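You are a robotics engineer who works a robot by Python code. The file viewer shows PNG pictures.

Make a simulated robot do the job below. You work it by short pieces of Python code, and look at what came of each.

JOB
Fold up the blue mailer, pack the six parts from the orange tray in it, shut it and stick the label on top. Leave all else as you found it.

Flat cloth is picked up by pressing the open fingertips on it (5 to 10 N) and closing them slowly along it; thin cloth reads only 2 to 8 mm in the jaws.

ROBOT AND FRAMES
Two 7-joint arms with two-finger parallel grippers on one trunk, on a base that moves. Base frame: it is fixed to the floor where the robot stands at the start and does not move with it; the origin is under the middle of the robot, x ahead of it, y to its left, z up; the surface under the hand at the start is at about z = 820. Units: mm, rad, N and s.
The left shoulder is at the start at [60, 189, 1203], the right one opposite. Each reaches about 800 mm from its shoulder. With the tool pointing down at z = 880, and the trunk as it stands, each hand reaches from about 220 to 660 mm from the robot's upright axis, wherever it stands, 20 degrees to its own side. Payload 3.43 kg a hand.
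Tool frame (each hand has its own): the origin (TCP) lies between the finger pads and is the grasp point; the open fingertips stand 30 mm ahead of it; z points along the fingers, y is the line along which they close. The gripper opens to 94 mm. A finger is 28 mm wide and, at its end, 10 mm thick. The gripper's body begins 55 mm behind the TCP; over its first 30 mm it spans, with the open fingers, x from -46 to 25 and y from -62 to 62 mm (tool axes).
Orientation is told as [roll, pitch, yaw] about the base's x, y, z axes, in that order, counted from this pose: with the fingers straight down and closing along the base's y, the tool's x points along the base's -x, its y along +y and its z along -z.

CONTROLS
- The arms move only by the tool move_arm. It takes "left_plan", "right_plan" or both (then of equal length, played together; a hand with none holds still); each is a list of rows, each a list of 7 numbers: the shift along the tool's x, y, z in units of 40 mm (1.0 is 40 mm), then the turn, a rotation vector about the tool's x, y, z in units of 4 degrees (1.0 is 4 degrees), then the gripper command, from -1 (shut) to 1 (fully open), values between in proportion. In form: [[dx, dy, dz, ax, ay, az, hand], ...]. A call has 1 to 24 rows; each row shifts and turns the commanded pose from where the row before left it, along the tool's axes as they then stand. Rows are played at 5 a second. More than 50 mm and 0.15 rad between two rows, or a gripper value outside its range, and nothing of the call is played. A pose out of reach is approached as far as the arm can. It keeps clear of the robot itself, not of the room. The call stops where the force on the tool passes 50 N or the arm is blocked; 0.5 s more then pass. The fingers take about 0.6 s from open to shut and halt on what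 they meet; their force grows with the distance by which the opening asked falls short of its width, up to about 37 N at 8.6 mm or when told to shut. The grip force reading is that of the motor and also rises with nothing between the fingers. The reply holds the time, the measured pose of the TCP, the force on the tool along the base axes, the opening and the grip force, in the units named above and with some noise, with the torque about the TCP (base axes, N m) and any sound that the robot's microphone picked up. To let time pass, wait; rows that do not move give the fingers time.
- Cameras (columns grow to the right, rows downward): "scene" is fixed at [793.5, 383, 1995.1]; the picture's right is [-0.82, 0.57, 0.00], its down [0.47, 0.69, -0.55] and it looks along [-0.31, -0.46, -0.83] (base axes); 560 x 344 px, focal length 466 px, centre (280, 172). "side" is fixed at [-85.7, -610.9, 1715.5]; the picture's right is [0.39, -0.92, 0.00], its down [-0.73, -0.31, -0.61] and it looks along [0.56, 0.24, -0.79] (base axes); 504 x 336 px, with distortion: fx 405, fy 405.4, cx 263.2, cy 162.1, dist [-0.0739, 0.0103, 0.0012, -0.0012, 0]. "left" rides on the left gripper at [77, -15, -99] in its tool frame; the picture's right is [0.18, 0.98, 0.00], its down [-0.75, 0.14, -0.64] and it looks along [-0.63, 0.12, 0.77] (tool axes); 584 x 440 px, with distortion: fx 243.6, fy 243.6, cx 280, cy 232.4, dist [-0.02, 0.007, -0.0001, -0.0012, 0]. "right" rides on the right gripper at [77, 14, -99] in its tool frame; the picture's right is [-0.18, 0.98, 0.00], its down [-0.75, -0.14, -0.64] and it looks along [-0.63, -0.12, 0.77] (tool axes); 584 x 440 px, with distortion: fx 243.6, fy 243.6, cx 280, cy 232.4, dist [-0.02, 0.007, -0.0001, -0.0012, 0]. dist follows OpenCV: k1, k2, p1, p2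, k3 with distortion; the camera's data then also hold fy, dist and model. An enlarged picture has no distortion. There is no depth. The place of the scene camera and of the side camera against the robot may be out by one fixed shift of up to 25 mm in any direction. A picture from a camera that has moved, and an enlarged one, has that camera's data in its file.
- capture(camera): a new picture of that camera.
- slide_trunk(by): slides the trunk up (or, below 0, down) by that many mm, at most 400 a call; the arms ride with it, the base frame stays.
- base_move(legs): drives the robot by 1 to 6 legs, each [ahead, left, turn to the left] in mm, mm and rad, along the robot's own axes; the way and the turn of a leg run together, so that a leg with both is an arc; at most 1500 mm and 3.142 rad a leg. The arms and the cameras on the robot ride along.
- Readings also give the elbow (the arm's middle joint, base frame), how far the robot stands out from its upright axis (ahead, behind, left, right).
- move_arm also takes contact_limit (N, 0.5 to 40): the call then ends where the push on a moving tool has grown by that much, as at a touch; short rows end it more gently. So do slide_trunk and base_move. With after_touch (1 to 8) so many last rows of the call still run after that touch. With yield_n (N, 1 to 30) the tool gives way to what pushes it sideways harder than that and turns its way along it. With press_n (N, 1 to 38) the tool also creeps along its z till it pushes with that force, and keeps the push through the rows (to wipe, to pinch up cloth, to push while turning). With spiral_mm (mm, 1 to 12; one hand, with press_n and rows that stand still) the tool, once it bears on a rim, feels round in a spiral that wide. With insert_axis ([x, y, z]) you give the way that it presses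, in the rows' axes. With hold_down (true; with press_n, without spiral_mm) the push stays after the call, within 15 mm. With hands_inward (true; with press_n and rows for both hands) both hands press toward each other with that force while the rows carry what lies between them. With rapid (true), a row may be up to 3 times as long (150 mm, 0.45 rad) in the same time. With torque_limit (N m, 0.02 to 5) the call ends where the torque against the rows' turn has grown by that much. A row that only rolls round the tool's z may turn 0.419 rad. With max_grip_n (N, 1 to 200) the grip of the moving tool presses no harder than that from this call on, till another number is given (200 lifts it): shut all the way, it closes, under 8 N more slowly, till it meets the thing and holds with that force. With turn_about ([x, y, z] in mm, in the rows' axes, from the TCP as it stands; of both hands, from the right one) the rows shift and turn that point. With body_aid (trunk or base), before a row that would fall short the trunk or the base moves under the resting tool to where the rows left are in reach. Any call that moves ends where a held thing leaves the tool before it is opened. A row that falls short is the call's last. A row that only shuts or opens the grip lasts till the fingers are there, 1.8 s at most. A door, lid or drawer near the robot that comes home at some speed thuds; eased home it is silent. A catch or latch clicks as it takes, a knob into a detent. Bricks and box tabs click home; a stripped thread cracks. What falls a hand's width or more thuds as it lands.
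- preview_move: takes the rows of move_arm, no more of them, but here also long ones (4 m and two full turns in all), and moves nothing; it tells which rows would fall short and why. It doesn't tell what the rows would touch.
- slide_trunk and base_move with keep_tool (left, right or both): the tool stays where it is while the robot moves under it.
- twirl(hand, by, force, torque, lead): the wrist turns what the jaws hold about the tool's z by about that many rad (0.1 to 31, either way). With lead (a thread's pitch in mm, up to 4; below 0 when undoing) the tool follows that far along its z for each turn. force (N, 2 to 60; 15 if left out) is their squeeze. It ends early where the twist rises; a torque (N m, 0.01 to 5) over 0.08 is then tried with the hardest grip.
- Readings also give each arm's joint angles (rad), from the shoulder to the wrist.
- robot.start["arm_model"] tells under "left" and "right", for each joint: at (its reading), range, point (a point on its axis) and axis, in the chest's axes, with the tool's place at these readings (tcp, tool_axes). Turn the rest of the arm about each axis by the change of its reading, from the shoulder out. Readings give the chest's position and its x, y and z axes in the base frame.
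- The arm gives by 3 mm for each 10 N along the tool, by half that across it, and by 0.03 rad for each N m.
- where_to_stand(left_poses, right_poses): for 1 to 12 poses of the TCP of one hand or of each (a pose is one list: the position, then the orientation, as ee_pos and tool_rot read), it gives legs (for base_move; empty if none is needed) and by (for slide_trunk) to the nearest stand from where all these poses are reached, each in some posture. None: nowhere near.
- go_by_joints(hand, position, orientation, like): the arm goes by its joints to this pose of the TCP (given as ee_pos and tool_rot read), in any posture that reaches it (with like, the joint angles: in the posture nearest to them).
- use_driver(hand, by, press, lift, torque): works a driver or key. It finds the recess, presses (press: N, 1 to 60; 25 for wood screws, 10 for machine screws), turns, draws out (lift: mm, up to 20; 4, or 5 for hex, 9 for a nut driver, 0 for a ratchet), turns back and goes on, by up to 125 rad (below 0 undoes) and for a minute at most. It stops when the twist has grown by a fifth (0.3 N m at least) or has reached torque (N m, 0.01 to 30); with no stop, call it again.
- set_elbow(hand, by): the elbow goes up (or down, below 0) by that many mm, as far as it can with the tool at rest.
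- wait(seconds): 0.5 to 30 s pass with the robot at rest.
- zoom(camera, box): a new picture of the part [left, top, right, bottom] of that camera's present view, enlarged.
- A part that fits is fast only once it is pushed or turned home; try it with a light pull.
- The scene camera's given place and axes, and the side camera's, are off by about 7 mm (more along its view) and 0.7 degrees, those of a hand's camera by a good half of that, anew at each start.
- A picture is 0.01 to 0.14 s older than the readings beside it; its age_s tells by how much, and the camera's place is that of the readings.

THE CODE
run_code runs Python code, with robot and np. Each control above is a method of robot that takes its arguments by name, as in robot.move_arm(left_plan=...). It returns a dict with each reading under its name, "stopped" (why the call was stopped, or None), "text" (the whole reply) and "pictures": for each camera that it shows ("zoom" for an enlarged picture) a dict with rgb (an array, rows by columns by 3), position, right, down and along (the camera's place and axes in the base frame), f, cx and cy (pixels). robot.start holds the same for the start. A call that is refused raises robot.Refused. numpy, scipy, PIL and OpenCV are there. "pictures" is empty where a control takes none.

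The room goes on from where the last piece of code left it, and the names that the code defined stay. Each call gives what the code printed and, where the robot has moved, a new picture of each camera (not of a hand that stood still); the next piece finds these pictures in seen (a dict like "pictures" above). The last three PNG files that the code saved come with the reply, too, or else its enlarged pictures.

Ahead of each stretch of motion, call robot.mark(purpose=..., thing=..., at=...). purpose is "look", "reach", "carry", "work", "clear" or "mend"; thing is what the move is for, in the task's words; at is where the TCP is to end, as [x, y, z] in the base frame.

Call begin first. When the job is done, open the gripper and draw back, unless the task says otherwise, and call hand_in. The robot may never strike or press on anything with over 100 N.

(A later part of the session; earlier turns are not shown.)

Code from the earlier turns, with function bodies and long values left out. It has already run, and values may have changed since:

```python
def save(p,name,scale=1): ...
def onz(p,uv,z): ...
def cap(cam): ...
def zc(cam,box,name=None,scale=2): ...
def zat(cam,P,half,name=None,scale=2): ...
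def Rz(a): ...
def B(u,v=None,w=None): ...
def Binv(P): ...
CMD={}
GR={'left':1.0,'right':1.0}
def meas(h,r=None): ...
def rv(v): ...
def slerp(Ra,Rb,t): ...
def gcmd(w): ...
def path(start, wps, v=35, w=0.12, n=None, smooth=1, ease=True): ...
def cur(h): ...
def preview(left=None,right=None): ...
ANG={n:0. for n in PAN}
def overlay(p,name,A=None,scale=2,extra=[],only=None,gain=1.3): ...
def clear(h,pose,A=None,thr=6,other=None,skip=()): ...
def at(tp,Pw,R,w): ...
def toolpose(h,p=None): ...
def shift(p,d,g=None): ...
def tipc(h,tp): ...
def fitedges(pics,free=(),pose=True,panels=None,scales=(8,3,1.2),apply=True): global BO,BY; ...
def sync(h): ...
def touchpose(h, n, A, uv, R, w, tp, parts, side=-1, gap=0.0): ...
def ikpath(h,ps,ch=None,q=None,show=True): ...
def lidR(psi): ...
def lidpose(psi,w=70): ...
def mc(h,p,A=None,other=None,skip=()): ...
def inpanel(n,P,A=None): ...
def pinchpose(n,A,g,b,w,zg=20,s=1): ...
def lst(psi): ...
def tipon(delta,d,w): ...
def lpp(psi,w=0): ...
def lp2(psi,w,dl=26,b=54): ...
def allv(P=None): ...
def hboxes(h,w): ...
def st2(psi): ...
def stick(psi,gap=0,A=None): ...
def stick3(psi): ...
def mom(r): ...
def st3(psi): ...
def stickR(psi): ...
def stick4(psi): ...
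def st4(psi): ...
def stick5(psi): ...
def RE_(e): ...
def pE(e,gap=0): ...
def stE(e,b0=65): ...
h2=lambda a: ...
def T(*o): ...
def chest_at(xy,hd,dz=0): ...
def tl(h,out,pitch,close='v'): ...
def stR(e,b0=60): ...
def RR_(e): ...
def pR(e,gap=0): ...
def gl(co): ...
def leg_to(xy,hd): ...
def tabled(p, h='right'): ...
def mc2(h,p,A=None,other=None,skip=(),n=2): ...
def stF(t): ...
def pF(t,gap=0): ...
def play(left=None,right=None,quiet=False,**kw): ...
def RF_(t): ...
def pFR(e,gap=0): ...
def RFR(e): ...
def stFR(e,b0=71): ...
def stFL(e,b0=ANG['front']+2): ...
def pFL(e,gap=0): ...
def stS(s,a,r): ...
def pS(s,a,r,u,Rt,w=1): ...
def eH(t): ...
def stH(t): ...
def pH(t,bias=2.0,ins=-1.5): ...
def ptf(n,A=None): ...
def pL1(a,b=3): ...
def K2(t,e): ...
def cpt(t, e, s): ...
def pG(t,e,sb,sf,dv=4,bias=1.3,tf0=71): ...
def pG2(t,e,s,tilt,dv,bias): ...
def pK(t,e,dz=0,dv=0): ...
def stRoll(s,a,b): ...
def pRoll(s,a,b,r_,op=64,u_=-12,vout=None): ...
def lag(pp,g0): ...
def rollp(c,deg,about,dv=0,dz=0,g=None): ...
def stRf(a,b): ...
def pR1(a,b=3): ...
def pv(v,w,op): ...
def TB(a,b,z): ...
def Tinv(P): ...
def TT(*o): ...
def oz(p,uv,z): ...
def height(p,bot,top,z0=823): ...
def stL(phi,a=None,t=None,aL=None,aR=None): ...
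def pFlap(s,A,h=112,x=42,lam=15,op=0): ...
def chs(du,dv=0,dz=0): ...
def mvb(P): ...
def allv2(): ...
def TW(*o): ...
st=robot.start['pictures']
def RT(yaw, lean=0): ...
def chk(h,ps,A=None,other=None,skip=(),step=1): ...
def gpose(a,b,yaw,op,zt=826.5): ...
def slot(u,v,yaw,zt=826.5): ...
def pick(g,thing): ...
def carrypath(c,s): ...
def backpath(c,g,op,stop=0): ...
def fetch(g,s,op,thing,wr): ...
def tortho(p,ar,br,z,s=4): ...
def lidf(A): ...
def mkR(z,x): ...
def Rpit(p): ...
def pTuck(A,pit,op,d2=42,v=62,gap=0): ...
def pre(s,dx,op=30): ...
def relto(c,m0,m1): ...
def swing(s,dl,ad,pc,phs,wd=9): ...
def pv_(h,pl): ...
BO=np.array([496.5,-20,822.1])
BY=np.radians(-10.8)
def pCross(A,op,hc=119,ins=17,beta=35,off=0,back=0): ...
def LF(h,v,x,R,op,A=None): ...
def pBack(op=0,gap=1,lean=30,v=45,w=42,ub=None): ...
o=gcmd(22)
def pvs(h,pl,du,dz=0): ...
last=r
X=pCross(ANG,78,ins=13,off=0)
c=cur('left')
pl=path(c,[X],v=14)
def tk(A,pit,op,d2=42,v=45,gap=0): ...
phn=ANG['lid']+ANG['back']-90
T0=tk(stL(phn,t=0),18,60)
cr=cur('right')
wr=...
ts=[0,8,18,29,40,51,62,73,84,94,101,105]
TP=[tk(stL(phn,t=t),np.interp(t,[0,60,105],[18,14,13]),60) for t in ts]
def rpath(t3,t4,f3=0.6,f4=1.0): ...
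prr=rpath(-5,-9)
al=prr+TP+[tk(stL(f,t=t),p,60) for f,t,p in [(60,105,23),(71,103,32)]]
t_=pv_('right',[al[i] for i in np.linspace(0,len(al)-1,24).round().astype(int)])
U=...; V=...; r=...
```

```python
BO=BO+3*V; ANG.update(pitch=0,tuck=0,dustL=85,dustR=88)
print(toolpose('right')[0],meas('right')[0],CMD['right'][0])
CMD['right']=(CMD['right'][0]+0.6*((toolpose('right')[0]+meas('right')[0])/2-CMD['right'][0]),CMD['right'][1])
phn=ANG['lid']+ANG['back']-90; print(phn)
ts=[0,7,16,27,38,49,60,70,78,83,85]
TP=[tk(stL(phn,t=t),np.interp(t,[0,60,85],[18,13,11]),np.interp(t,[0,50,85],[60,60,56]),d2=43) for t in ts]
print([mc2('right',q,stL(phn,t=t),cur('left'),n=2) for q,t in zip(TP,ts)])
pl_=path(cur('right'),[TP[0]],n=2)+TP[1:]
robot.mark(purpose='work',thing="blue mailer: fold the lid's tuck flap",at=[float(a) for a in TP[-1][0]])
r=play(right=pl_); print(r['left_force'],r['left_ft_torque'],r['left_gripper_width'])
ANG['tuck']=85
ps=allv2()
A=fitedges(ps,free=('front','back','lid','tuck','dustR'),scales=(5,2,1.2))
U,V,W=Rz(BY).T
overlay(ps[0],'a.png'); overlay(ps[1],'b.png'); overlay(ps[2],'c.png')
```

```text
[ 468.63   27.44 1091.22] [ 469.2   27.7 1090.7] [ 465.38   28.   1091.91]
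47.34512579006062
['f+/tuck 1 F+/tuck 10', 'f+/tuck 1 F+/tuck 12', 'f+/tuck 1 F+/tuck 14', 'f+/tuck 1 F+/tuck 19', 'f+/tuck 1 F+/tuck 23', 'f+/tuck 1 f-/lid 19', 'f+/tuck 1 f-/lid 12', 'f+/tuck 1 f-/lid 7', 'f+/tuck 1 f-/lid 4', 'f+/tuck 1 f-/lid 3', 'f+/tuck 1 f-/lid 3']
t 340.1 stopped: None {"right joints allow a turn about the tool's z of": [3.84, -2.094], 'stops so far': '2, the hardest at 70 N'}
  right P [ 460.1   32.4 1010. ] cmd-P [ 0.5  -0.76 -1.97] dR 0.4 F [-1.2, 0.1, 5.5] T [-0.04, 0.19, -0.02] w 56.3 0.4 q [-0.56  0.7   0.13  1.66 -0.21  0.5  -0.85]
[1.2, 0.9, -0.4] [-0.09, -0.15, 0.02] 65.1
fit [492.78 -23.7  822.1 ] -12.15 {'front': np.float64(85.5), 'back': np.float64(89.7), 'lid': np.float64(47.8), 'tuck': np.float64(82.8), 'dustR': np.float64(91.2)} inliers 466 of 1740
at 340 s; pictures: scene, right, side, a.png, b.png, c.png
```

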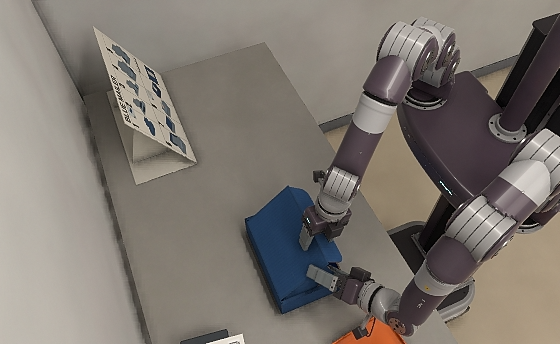

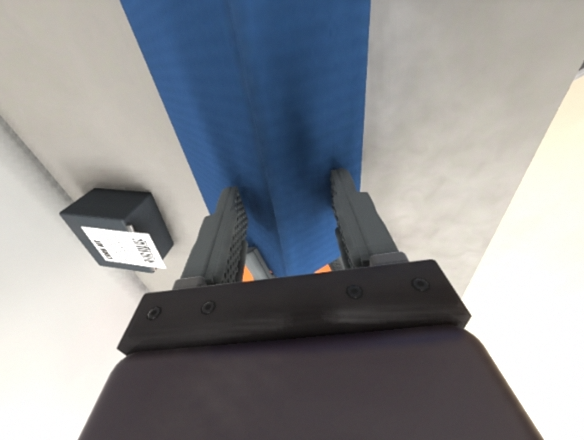

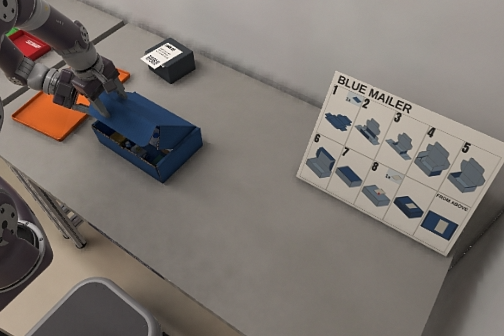

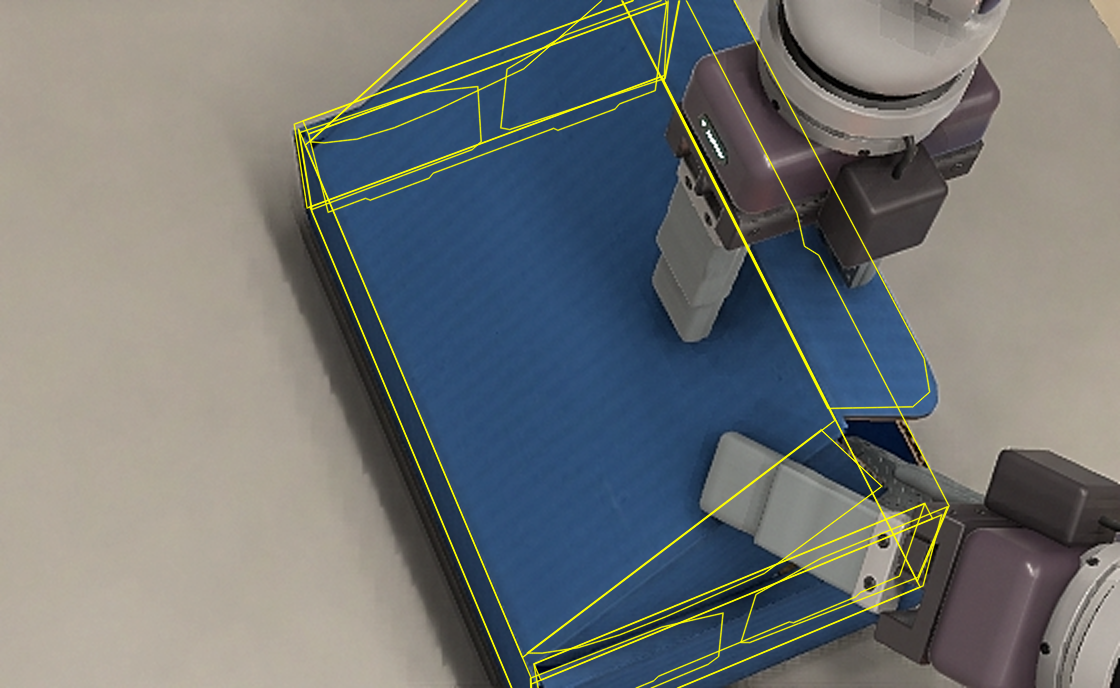

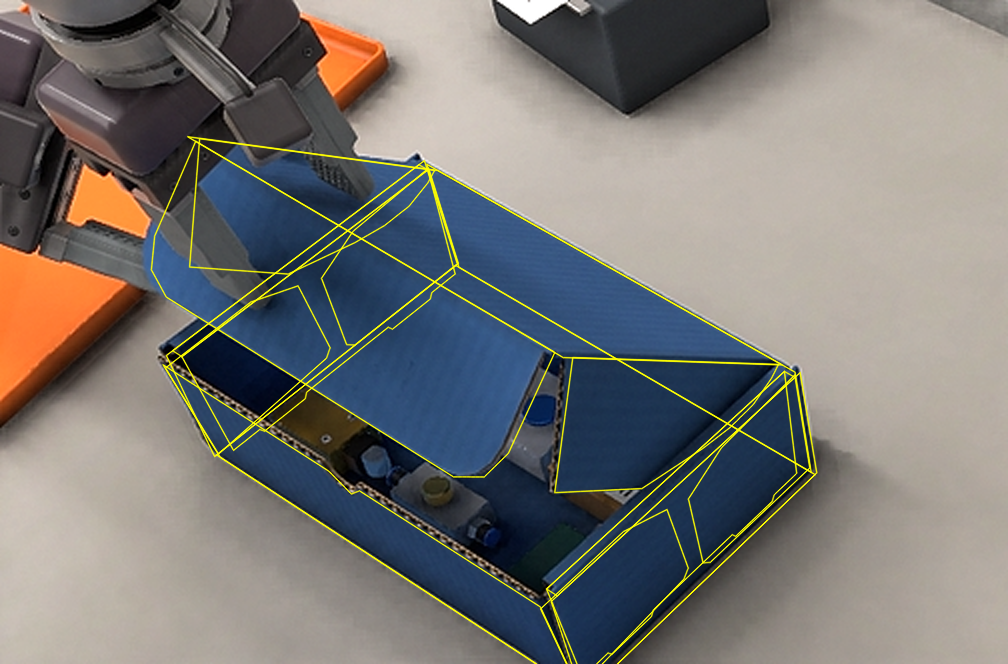

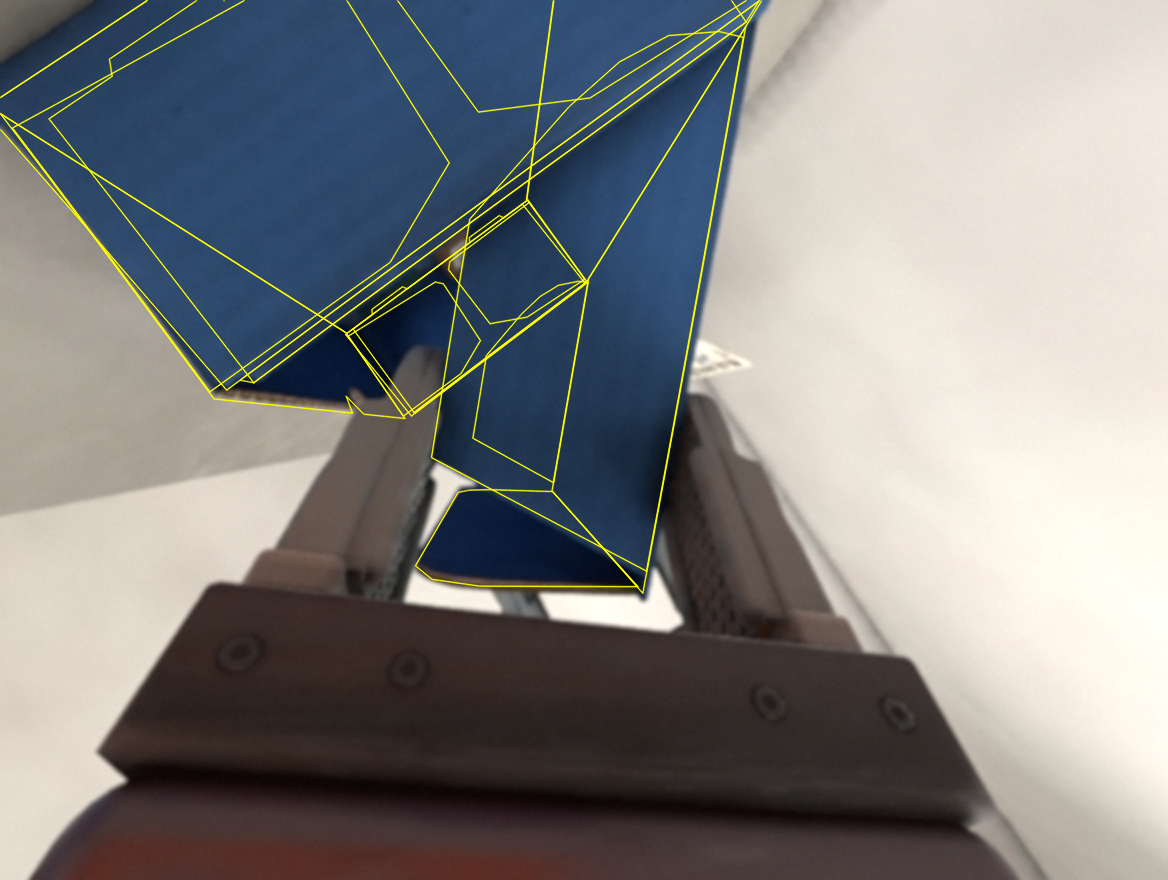

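```python
c=cur('left'); K=pBack(op=20,gap=1,v=50); o80=gcmd(82)
X0=(c[0],c[1],o80)
Kp=[X0]+path(X0,[(c[0]-c[1][:,2]*36,c[1],o80),(B(62,172,148),slerp(c[1],K[1],0.55),gcmd(40)),shift(K,14*U+22*V+36*W),shift(K,7*U)],v=30,w=0.13)+[shift(K,3*U),K]
chk('left',Kp,other=cur('right')); print(len(Kp),[mc2('left',p,n=1) for p in Kp])
rr=preview(left=Kp)
if 'every row' in rr['text']:
    robot.mark(purpose='reach',thing="blue mailer: back wall, to keep it from sliding",at=[float(a) for a in K[0]])
    r=play(left=Kp); print(r['right_force'])
    ps=allv2()
    A=fitedges(ps,free=('front','back','lid','tuck','dustL','dustR'),scales=(5,2,1.2))
    U,V,W=Rz(BY).T
    overlay(ps[0],'a.png'); overlay(ps[1],'b.png'); overlay(ps[2],'c.png')
```

```text
left clearances {'F-/back': (1.7, 14), 'F-/lid': (1.7, 14), 'f-/dustL': (4.1, 2), 'f-/back': (6.8, 14), 'f-/lid': (6.9, 14), 'body/lid': (7.2, 14), 'F-/dustL': (7.7, 0), 'f+/lid': (10.5, 0)}
15 ['f-/dustL 7', 'f-/dustL 6', 'f-/dustL 4', 'f-/dustL 12', 'f-/dustL 18', 'f-/dustL 23', 'f-/lid 18', 'f-/lid 12', 'f-/lid 7', 'f-/back 10', 'f-/back 16', 'F-/back 12', 'F-/back 9', 'F-/back 5', 'F-/back 2']
every row is in reach
t 343.6 stopped: stopped in row 14 (left hand): the force on the tool passed its limit at 56 N (the readings are from after the stop); the commanded pose is now the measured one {"left joints allow a turn about the tool's z of": [4.363, -1.571], 'stops so far': '3, the hardest at 70 N', 'stopped in row 14 (left hand)': 'the force on the tool passed its limit at 56 N (the readings are from after the stop); the commanded pose is now the measured one'}
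  left P [628.2   8.2 919.5] cmd-P [-18.66  -5.89 -29.42] dR 0.5 F [3.1, -0.5, 5.7] T [-0.06, 0.06, 0.02] w 28.7 0.1 q [-0.05  1.5   0.01  0.53 -2.55 -1.15  1.36]
[0.0, -0.3, 0.0]
fit [509.49 -29.24 822.1 ] -15.32 {'front': np.float64(70.3), 'back': np.float64(96.8), 'lid': np.float64(49.7), 'tuck': np.float64(106.7), 'dustL': np.float64(61.9), 'dustR': np.float64(109.3)} inliers 151 of 1668
at 344 s; hardest force stop 56 N; pictures: scene, left, side, a.png, b.png, c.png
```

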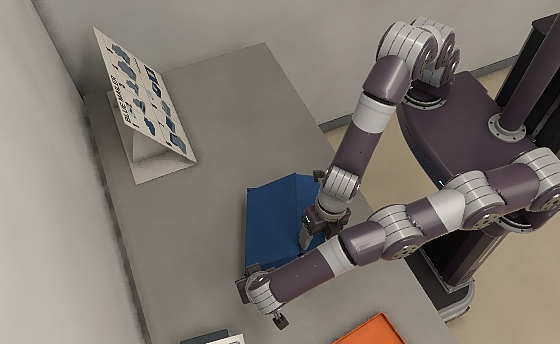

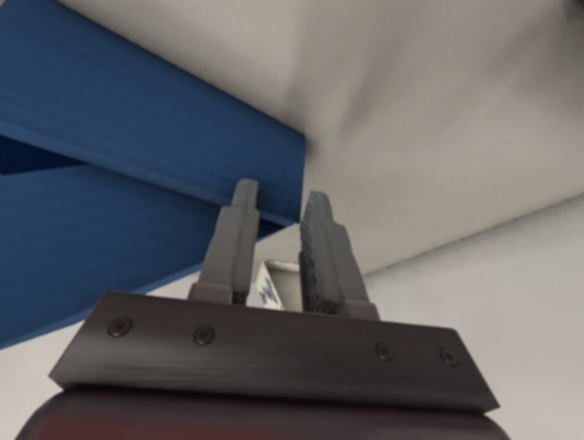

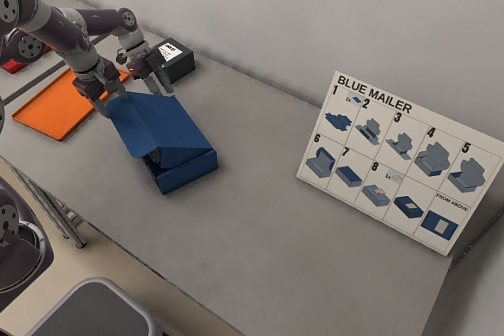

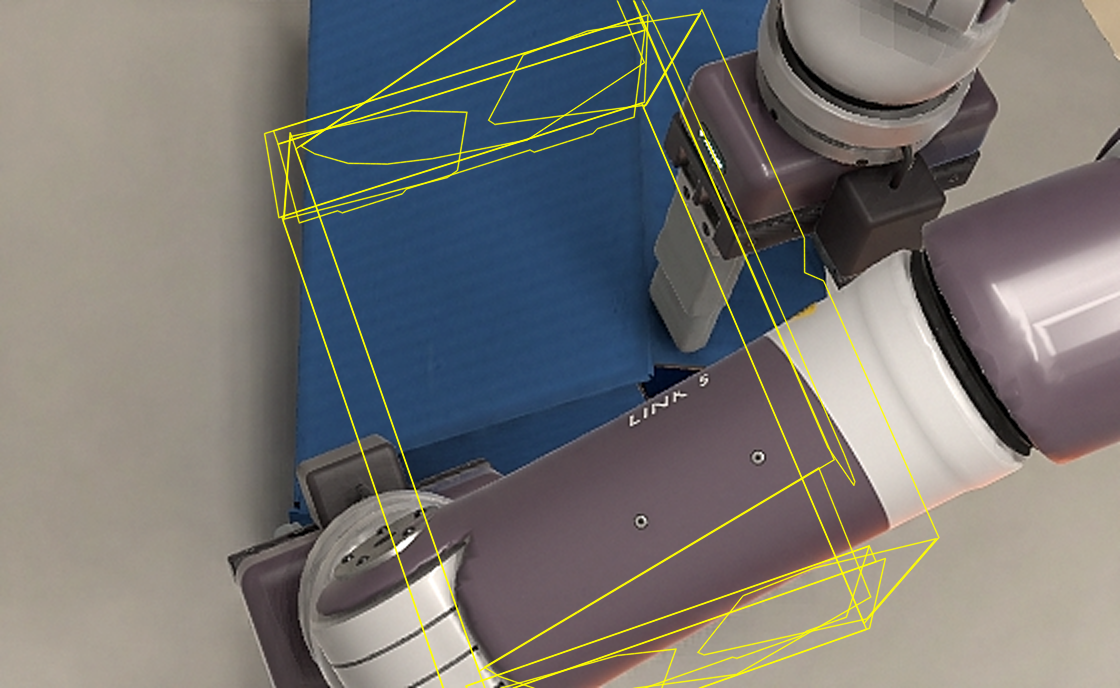

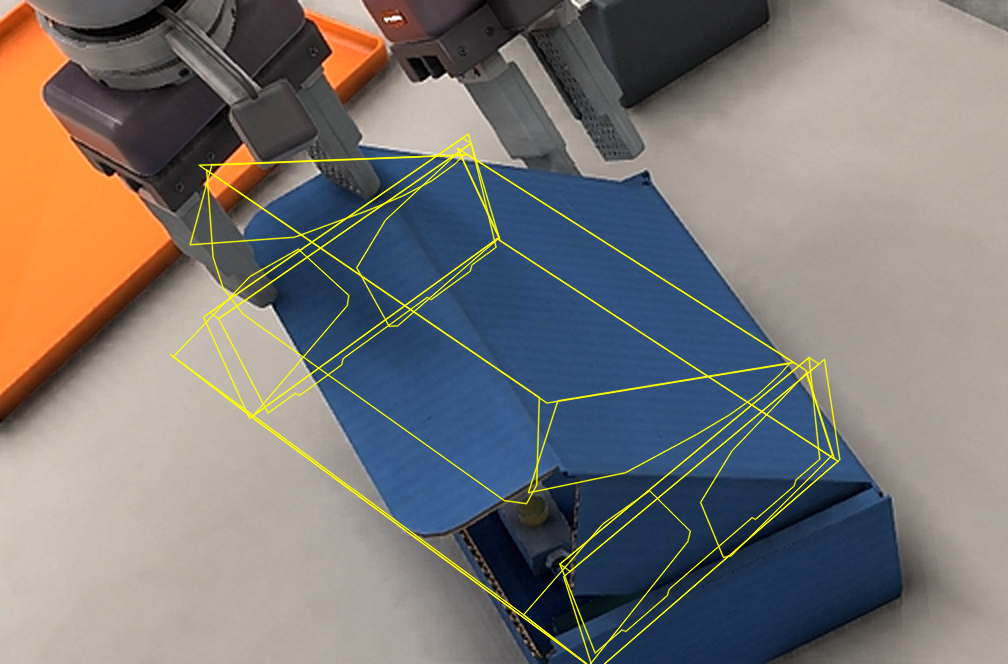

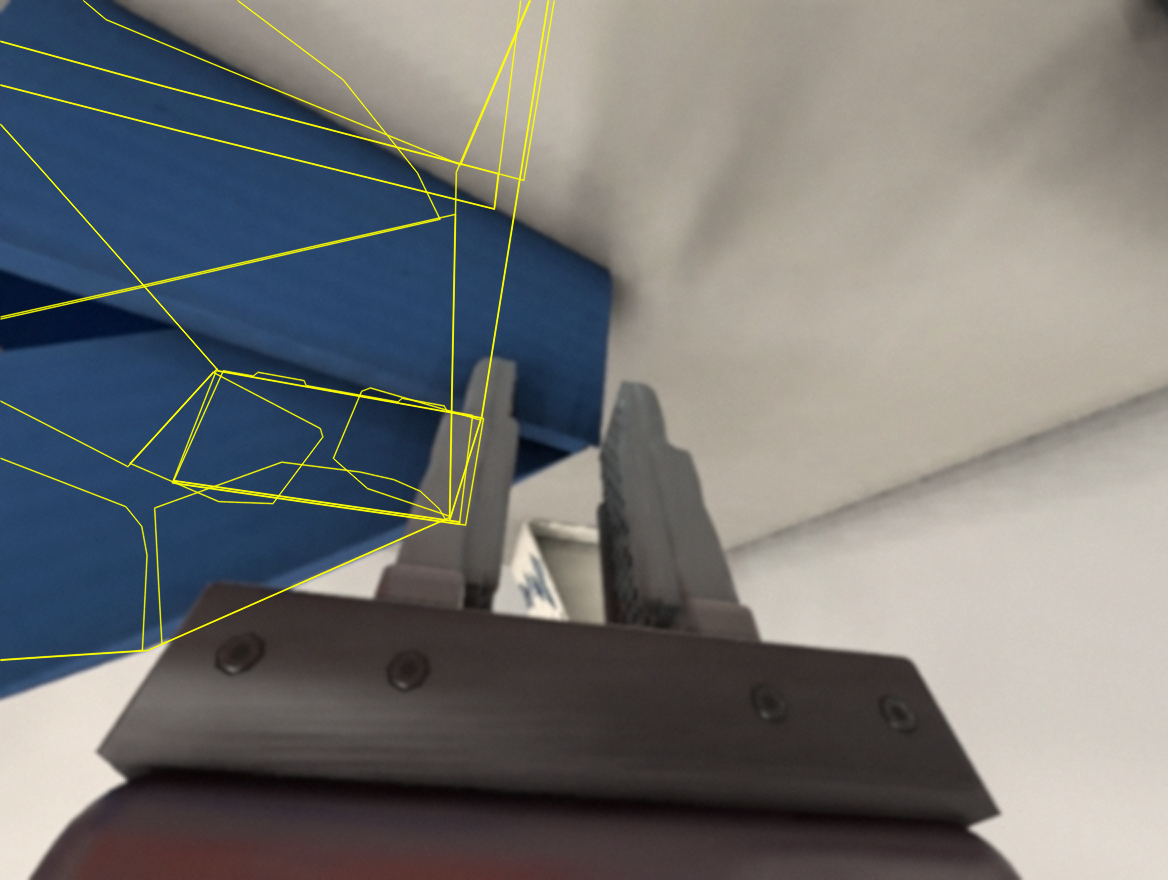

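```python
sync('left')
a=onz(ps[1],np.array([902,593])/2,820.6); b=onz(ps[1],np.array([648,175])/2,896); c_=onz(ps[1],np.array([890,495])/2,896); print(a,b,c_,np.linalg.norm(b-c_))
vv=(b-c_)/np.linalg.norm(b-c_); BY=np.arctan2(vv[1],vv[0])-np.pi/2; U,V,W=Rz(BY).T
BO=(b+c_)/2-83*U; BO[2]=822.1
ANG.update(front=87,back=89,lid=48,tuck=48,dustL=85,dustR=86,pitch=0)
def allv2(): return [zat('scene',B(0,0,70),90),zat('side',B(0,0,70),90),cap('left'),cap('right')]
ps=allv2()
A=fitedges(ps,free=('lid','tuck'),scales=(6,3))
A=fitedges(ps,free=('front','back','lid','tuck','dustL','dustR'),scales=(2.5,1.2))
U,V,W=Rz(BY).T
overlay(ps[0],'a.png'); overlay(ps[1],'b.png'); overlay(ps[3],'c.png')
```

```text
[ 495.02 -237.07  820.6 ] [631.63 -31.31 896.  ] [ 493.83 -238.15  896.  ] 248.53732795788343
fit [496.54 -88.05 822.1 ] -34.57 {'lid': np.float64(57.1), 'tuck': np.float64(39.7)} inliers 406 of 2112
fit [496.34 -89.18 822.1 ] -34.84 {'front': np.float64(87.1), 'back': np.float64(91.0), 'lid': np.float64(54.6), 'tuck': np.float64(42.1), 'dustL': np.float64(85.0), 'dustR': np.float64(88.0)} inliers 280 of 1812
at 344 s; pictures: a.png, b.png, c.png
```

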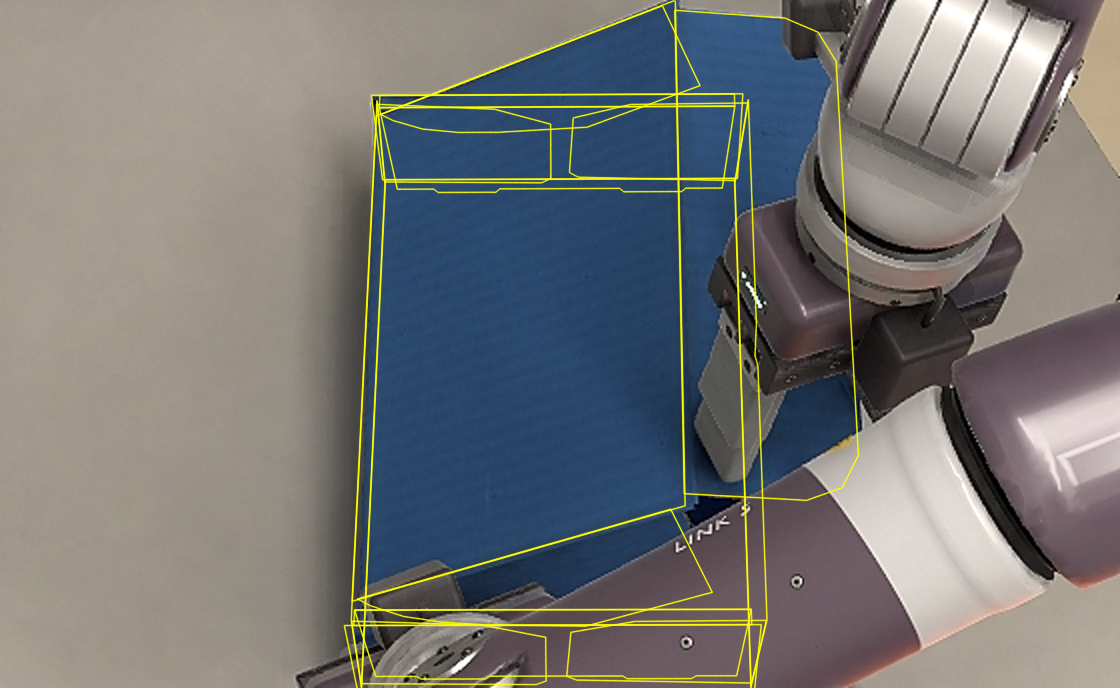

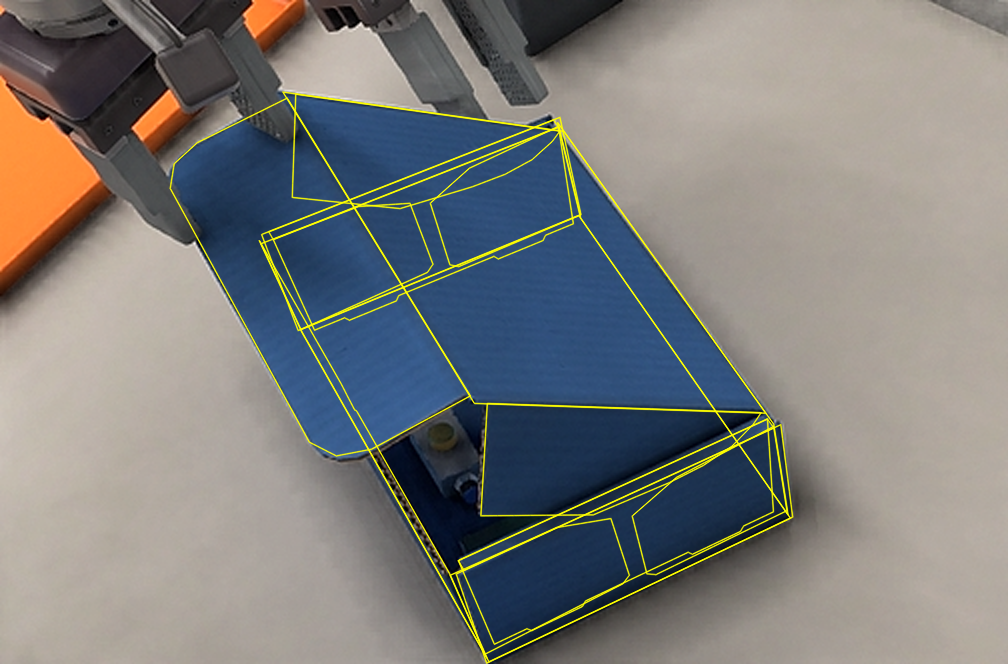

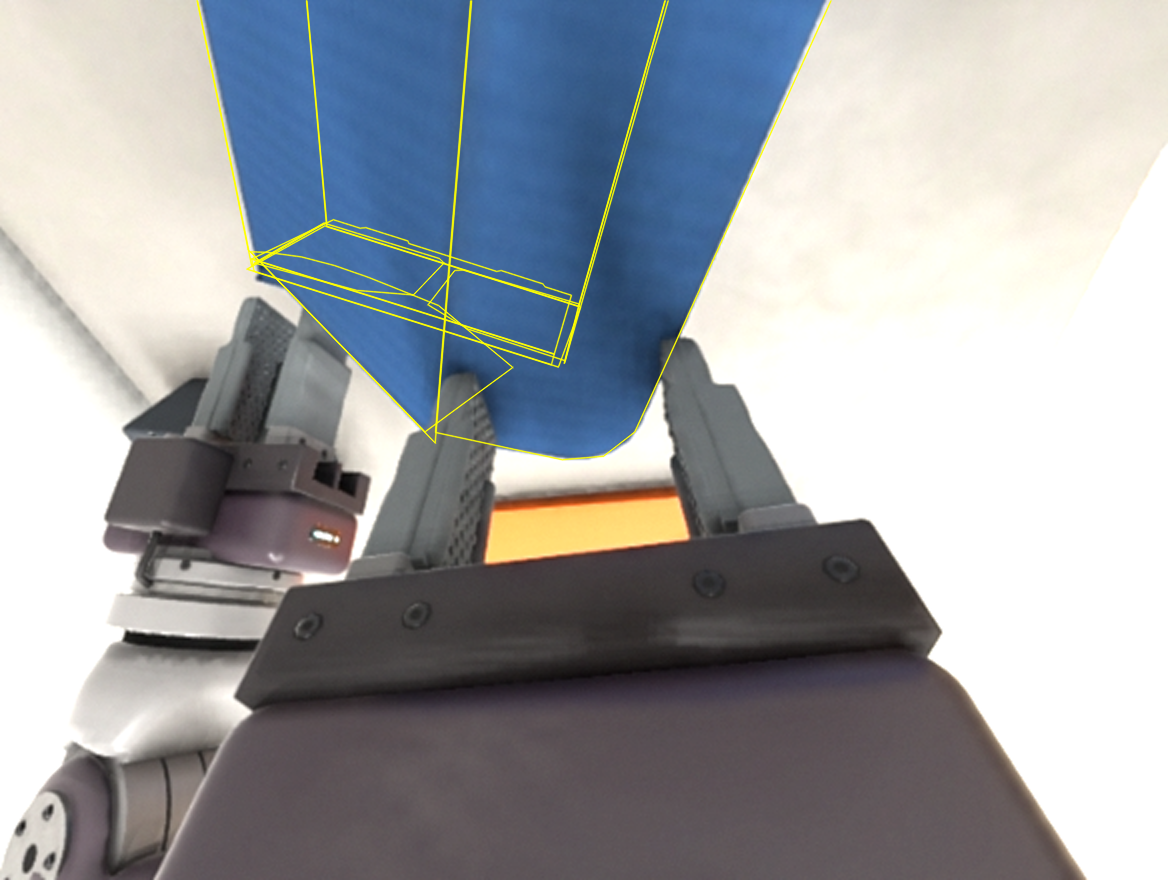

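```python
BO=BO+1.5*V
print('left tips',tipc('left',(14,-14.3,30)),tipc('left',(-14,-14.3,30)),'right tips',tipc('right',(0,28,30)),tipc('right',(0,-28,30)))
print(mc2('left',cur('left'),n=4),'|',mc2('right',cur('right'),n=4))
def Rlp(s,lean,pit):
    l,p=np.radians(lean),np.radians(pit); z0=np.sin(p)*U-np.cos(p)*W
    return mkR(np.cos(l)*z0-s*np.sin(l)*V,s*np.cos(l)*V+np.sin(l)*z0)
def pBackR(op,lean,pit,v,w,gap):
    R=Rlp(-1,lean,pit); p=at((0,0,30),B(150,v,w),R,op)
    for d in np.arange(0,80,0.5):
        q=shift(p,-d*U); cl=clear('right',q,None,30)
        if min([x for k,x in cl.items() if 'back' in k and k[0] in 'fF']+[99])<0.75+gap: return q
for lean,pit,op in [(15,0,20),(10,8,24),(0,8,24),(20,10,30)]:
    K=pBackR(op,lean,pit,-50,40,0.5); print(lean,pit,Binv(K[0]).round(1),mc2('right',K,n=5)); ikpath('right',path(cur('right'),[shift(K,25*U+60*W),shift(K,20*U),K],n=6,smooth=0)[-3:])
def tkL(A,pit,op,d2=43,v=-45,lean=25,gap=0):
    R=Rlp(1,lean,pit); sg=-1 if R[:,1]@U>0 else 1
    return touchpose('left','tuck',A,(313.47+d2,v),R,op,(14,sg*op/2,30),('f+','F+') if sg>0 else ('f-','F-'),gap=gap)
TS=[(55,42,16,62),(55,70,16,60),(55,90,18,56),(58,105,21,50),(65,105,28,50),(71,104,33,50)]
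TP=[tkL(stL(f,t=t),p,o_) for f,t,p,o_ in TS]
for (f,t,p,o_),q in zip(TS,TP): print((f,t),mc2('left',q,stL(f,t=t),K,n=5))
ikpath('left',path(cur('left'),[TP[0]],n=6)[-2:]+TP);
```

```text
left tips [ 40.08 144.04  65.27] [ 49.36 121.79  79.51] right tips [-118.08   66.5   152.52] [-67.99  89.15 163.21]
f-/spineL 3 f-/outL 3 f-/dustL 5 f-/inL 6 | f+/tuck -3 f-/tuck 1 f-/lid 3 f-/dustL 21
15 0 [106.5 -57.8  69. ] F+/back 1 F+/lid 1 f+/back 6 f+/lid 8 body/lid 22
   [110. -45. 134.] [ 0.01  1.13  0.01  1.14  0.31  0.77 -1.44] 0.0
   [128. -58.  84.] [ 0.05  1.3  -0.01  0.99  0.35  0.79 -1.46] 0.0
   [106. -58.  69.] [ 0.04  1.25  0.05  1.09  0.39  0.69 -1.5 ] 0.0
10 8 [108.9 -55.2  69.3] F+/back 1 F+/lid 1 f+/back 7 f+/lid 11 body/lid 17
   [112. -43. 135.] [-0.04  1.07  0.04  1.23  0.16  0.61 -1.3 ] 0.0
   [130. -55.  85.] [-0.    1.22  0.03  1.11  0.19  0.59 -1.33] 0.0
   [109. -55.  69.] [-0.02  1.18  0.08  1.2   0.22  0.49 -1.35] 0.0
0 8 [108.8 -50.   69.7] F+/back 1 F+/lid 1 f+/back 8 f+/lid 13 body/lid 21
   [112. -38. 135.] [-0.11  1.13 -0.01  1.15 -0.09  0.74 -1.04] 0.0
   [130. -50.  85.] [-0.07  1.3  -0.02  1.01 -0.09  0.74 -1.03] 0.0
   [109. -50.  70.] [-0.09  1.25  0.03  1.11 -0.11  0.64 -1.  ] 0.0
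20 10 [112.6 -60.3  67.8] F+/back 1 F+/lid 1 f+/back 8 body/lid 11 f+/lid 12
   [114. -47. 134.] [ 0.02  0.99  0.16  1.26  0.5   0.51 -1.67] 0.0
   [134. -60.  84.] [ 0.07  1.14  0.16  1.12  0.59  0.51 -1.76] 0.0
   [113. -60.  68.] [ 0.05  1.1   0.24  1.18  0.69  0.43 -1.86] 0.0
(55, 42) f-/tuck 1 f+/lid 21 f+/tuck 22 F-/tuck 22 hands 73
(55, 70) f-/tuck 1 f+/lid 6 f+/tuck 19 F+/lid 21 F+/tuck 21
(55, 90) f-/tuck 1 f+/lid 3 F+/lid 15 F-/tuck 18 f+/tuck 22
(58, 105) f+/lid -0 f-/tuck 1 F+/lid 12 F-/tuck 14 f+/tuck 24
(65, 105) f+/lid -0 f-/tuck 1 F+/lid 12 F-/tuck 14 f-/front 21
(71, 104) f+/lid -0 f-/tuck 1 f-/front 5 F+/lid 12 F-/tuck 14
   [-57. -20. 188.] [-0.36  0.51  0.57  1.43 -2.22 -0.58  0.74] 0.0
   [-72. -45. 201.] [-0.42  0.43  0.6   1.49 -2.19 -0.54  0.72] 0.0
   [-72. -45. 201.] [-0.42  0.43  0.6   1.49 -2.19 -0.54  0.72] 0.0
   [-66. -45. 179.] [-0.42  0.48  0.62  1.44 -2.15 -0.52  0.67] 0.0
   [-58. -45. 168.] [-0.42  0.5   0.67  1.39 -2.08 -0.49  0.59] 0.0
   [-56. -45. 155.] [-0.42  0.47  0.78  1.33 -1.94 -0.46  0.44] 0.0
   [-65. -45. 138.] [-0.43  0.32  1.13  1.17 -1.63 -0.42  0.09] 0.0
   [-71. -45. 122.] [-0.43  0.23  1.38  1.02 -1.41 -0.43 -0.15] 0.0
at 344 s; pictures: none, as the robot has not moved
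```

```python
sync('left'); sync('right'); GR['left']=gcmd(29)
K=pBackR(24,10,8,-50,40,0.5); T0=TP[0]
cr=cur('right'); cl=cur('left')
wr=[(cr[0]+[0,0,32]-6*U,cr[1],cr[2]),(B(10,15,225),slerp(cr[1],K[1],0.5),gcmd(40)),(K[0]+26*U+85*W,K[1],K[2]),shift(K,20*U)]
wl=[(cl[0]+20*V+20*W,cl[1],cl[2]),(B(15,185,175),slerp(cl[1],T0[1],0.4),gcmd(45)),(B(-65,110,240),slerp(cl[1],T0[1],0.8),gcmd(62)),shift(T0,22*W)]
pr=path(cr,wr,v=30); pl=path(cl,wl,v=30); print(len(pl),len(pr))
n=max(len(pl),len(pr))+2; pr=path(cr,wr,n=n-2)+[wr[-1]]*2; pl=path(cl,wl,n=n)
for h,a,b in (('left',pl,pr),('right',pr,pl)): print([mc2(h,p,None,q,n=1) for p,q in zip(a,b)])
rr=preview(left=pl,right=pr)
```

```text
14 15
['f-/dustL 13', 'f-/lid 23', 'hands 85', 'hands 92', 'hands 90', 'f-/lid 24', 'f-/lid 17', 'f-/lid 24', 'hands 103', 'hands 115', 'hands 123', 'hands 119', 'hands 108', 'hands 100', 'f-/tuck 28', 'f-/tuck 26', 'f-/tuck 24']
['f+/tuck 13', 'f+/tuck 25', 'f+/tuck 28', 'f+/tuck 26', 'f+/lid 27', 'hands 95', 'hands 99', 'hands 106', 'hands 103', 'hands 115', 'hands 123', 'table 106', 'table 80', 'F+/back 25', 'F+/back 21', 'F+/back 21', 'F+/back 21']
every row is in reach
at 344 s; pictures: scene, side
```

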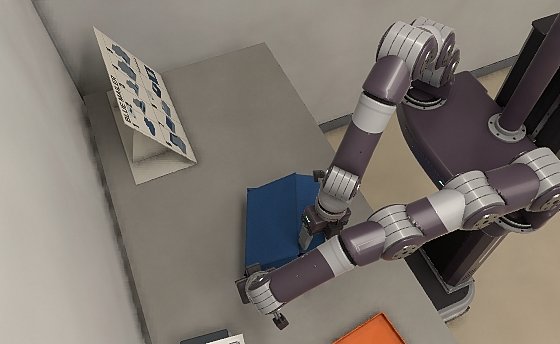

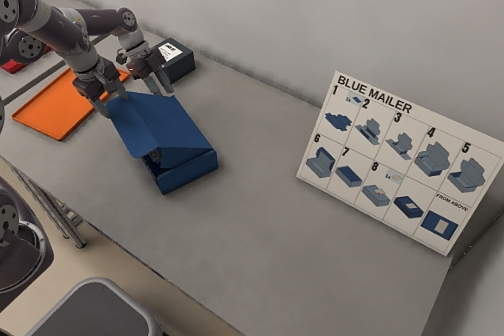

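```python
wl[1]=(B(15,195,185),wl[1][1],wl[1][2]); wl[2]=(B(-65,120,250),wl[2][1],wl[2][2]); pl=path(cl,wl,n=n)
rr=preview(left=pl,right=pr)
if 'every row' in rr['text']:
    robot.mark(purpose='mend',thing='blue mailer: new holds after it slid',at=[float(a) for a in pl[-1][0]])
    r=play(left=pl,right=pr)
    ps=allv2()
    A=fitedges(ps,free=('front','back','lid','tuck','dustL','dustR'),scales=(5,2.5,1.2))
    U,V,W=Rz(BY).T
    overlay(ps[0],'a.png'); overlay(ps[2],'b.png'); overlay(ps[3],'c.png')
```

```text
every row is in reach
t 348.4 stopped: None {"left joints allow a turn about the tool's z of": [4.014, -2.269], "right joints allow a turn about the tool's z of": [4.363, -1.571], 'stops so far': '3, the hardest at 70 N'}
  left P [ 409.4  -83.8 1038.9] cmd-P [2.77 0.2  5.78] dR 0.3 F [-0.4, 0.4, 0.5] T [0.01, -0.01, 0.02] w 61.7 0.1 q [-0.43  0.42  0.54  1.53 -2.22 -0.55  0.75]
  right P [ 573.3 -204.7  898.1] cmd-P [-1.85 -2.19 -6.74] dR 0.8 F [-2.9, 2.4, 19.1] T [-0.3, -0.23, -0.01] w 23.9 0.0 q [-0.01  1.23  0.07  1.08  0.18  0.56 -1.32]
fit [522.57 -91.93 822.1 ] -21.28 {'front': np.float64(87.4), 'back': np.float64(65.5), 'lid': np.float64(64.6), 'tuck': np.float64(43.7), 'dustL': np.float64(69.1), 'dustR': np.float64(22.1)} inliers 70 of 1897
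at 349 s; pictures: scene, right, left, side, a.png, b.png, c.png
```

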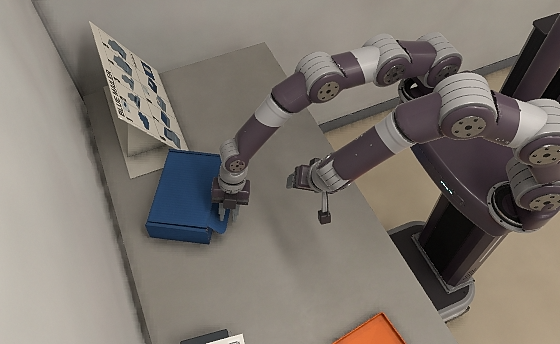

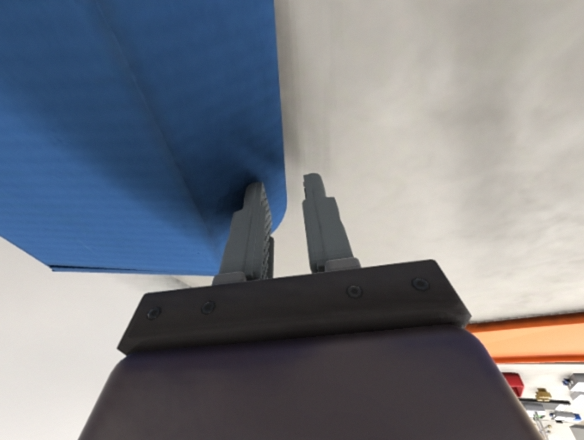

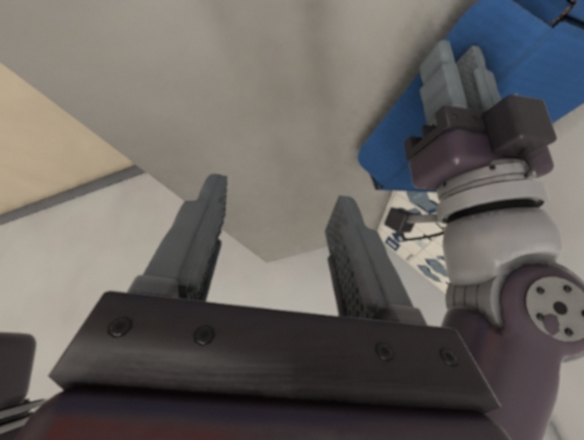

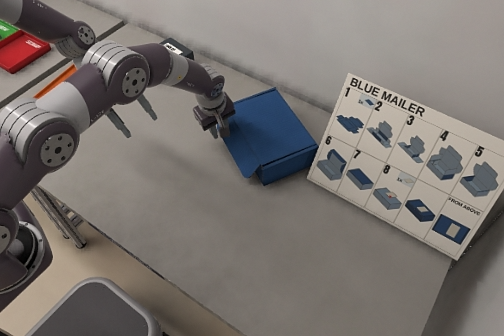

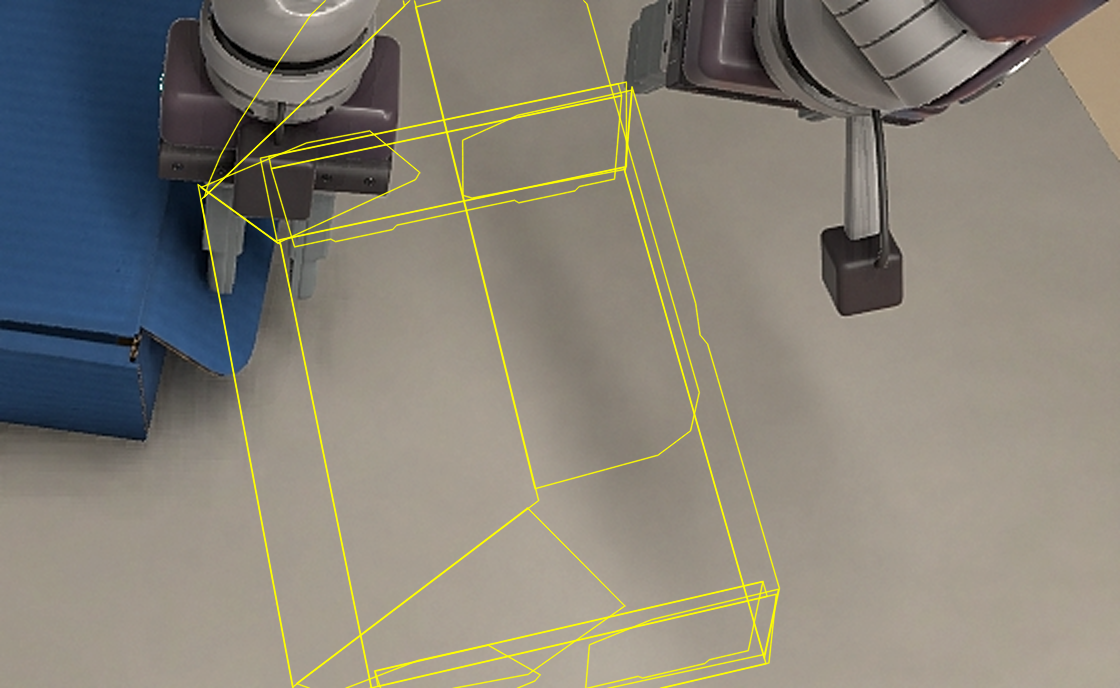

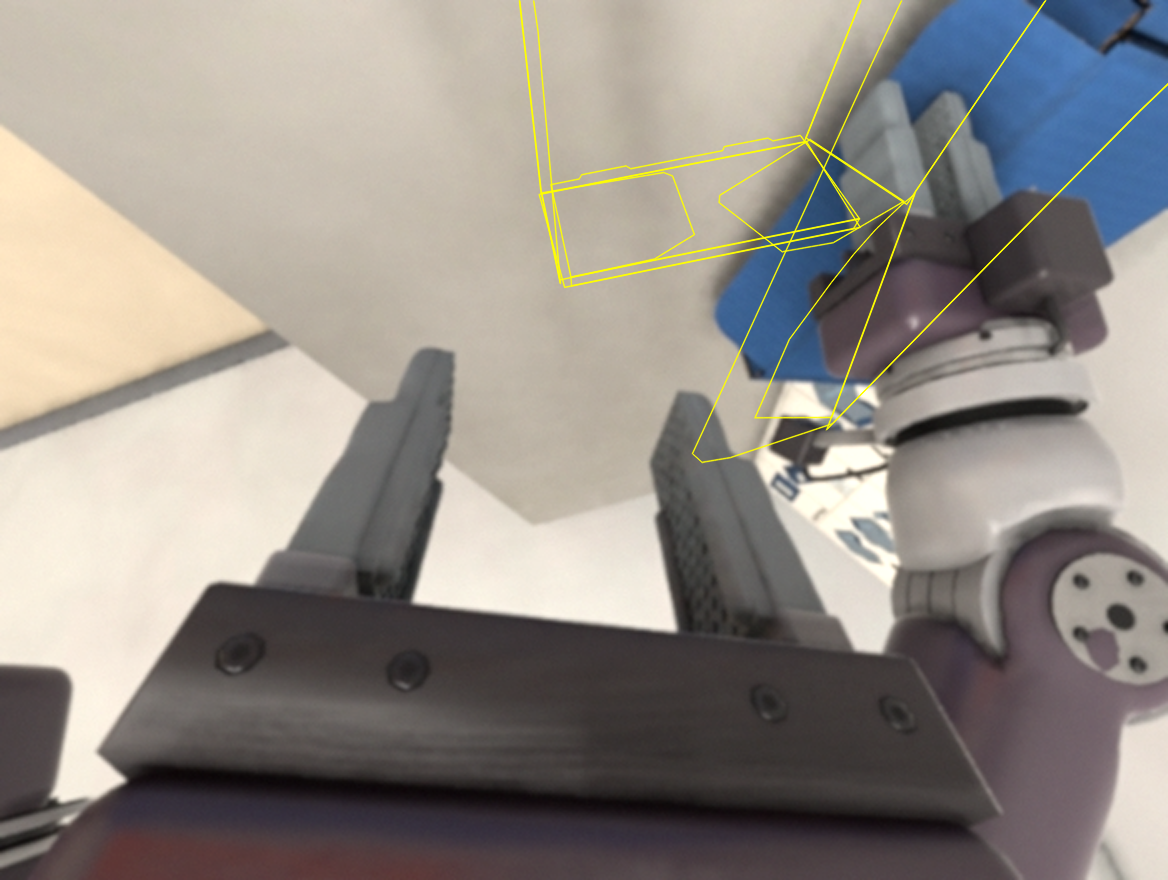

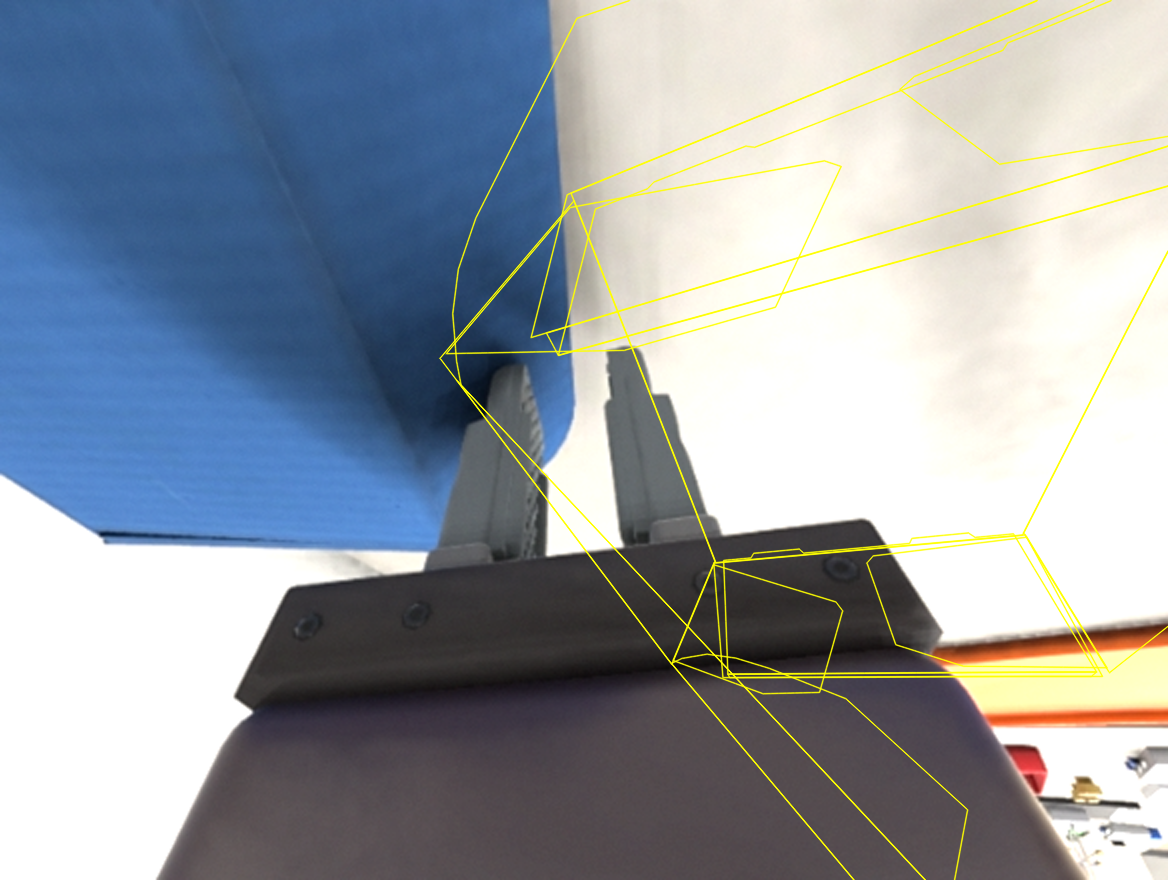

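```python
print(last['text'][-300:])
q1=zc('scene',[70,10,270,260],'a.png',2)
q2=zc('side',[190,60,490,270],'b.png',2)
save(st['scene'],'c.png',2)
```

```text
-1.571]
trunk travel left (down, up): [-779.0, 211.0]
robot x, y, heading: [-4.9, 88.7, -0.21]
stands out: [668.0, 256.0, 276.0, 268.0]
chest position: [-6.2, 86.3, 1204.9]
chest axes: [[0.9785, -0.2062, 0.0005], [0.2062, 0.9785, -0.0004], [-0.0004, 0.0005, 1.0]]
stops so far: 3, the hardest at 70 N
at 350 s; pictures: a.png, b.png, c.png
```

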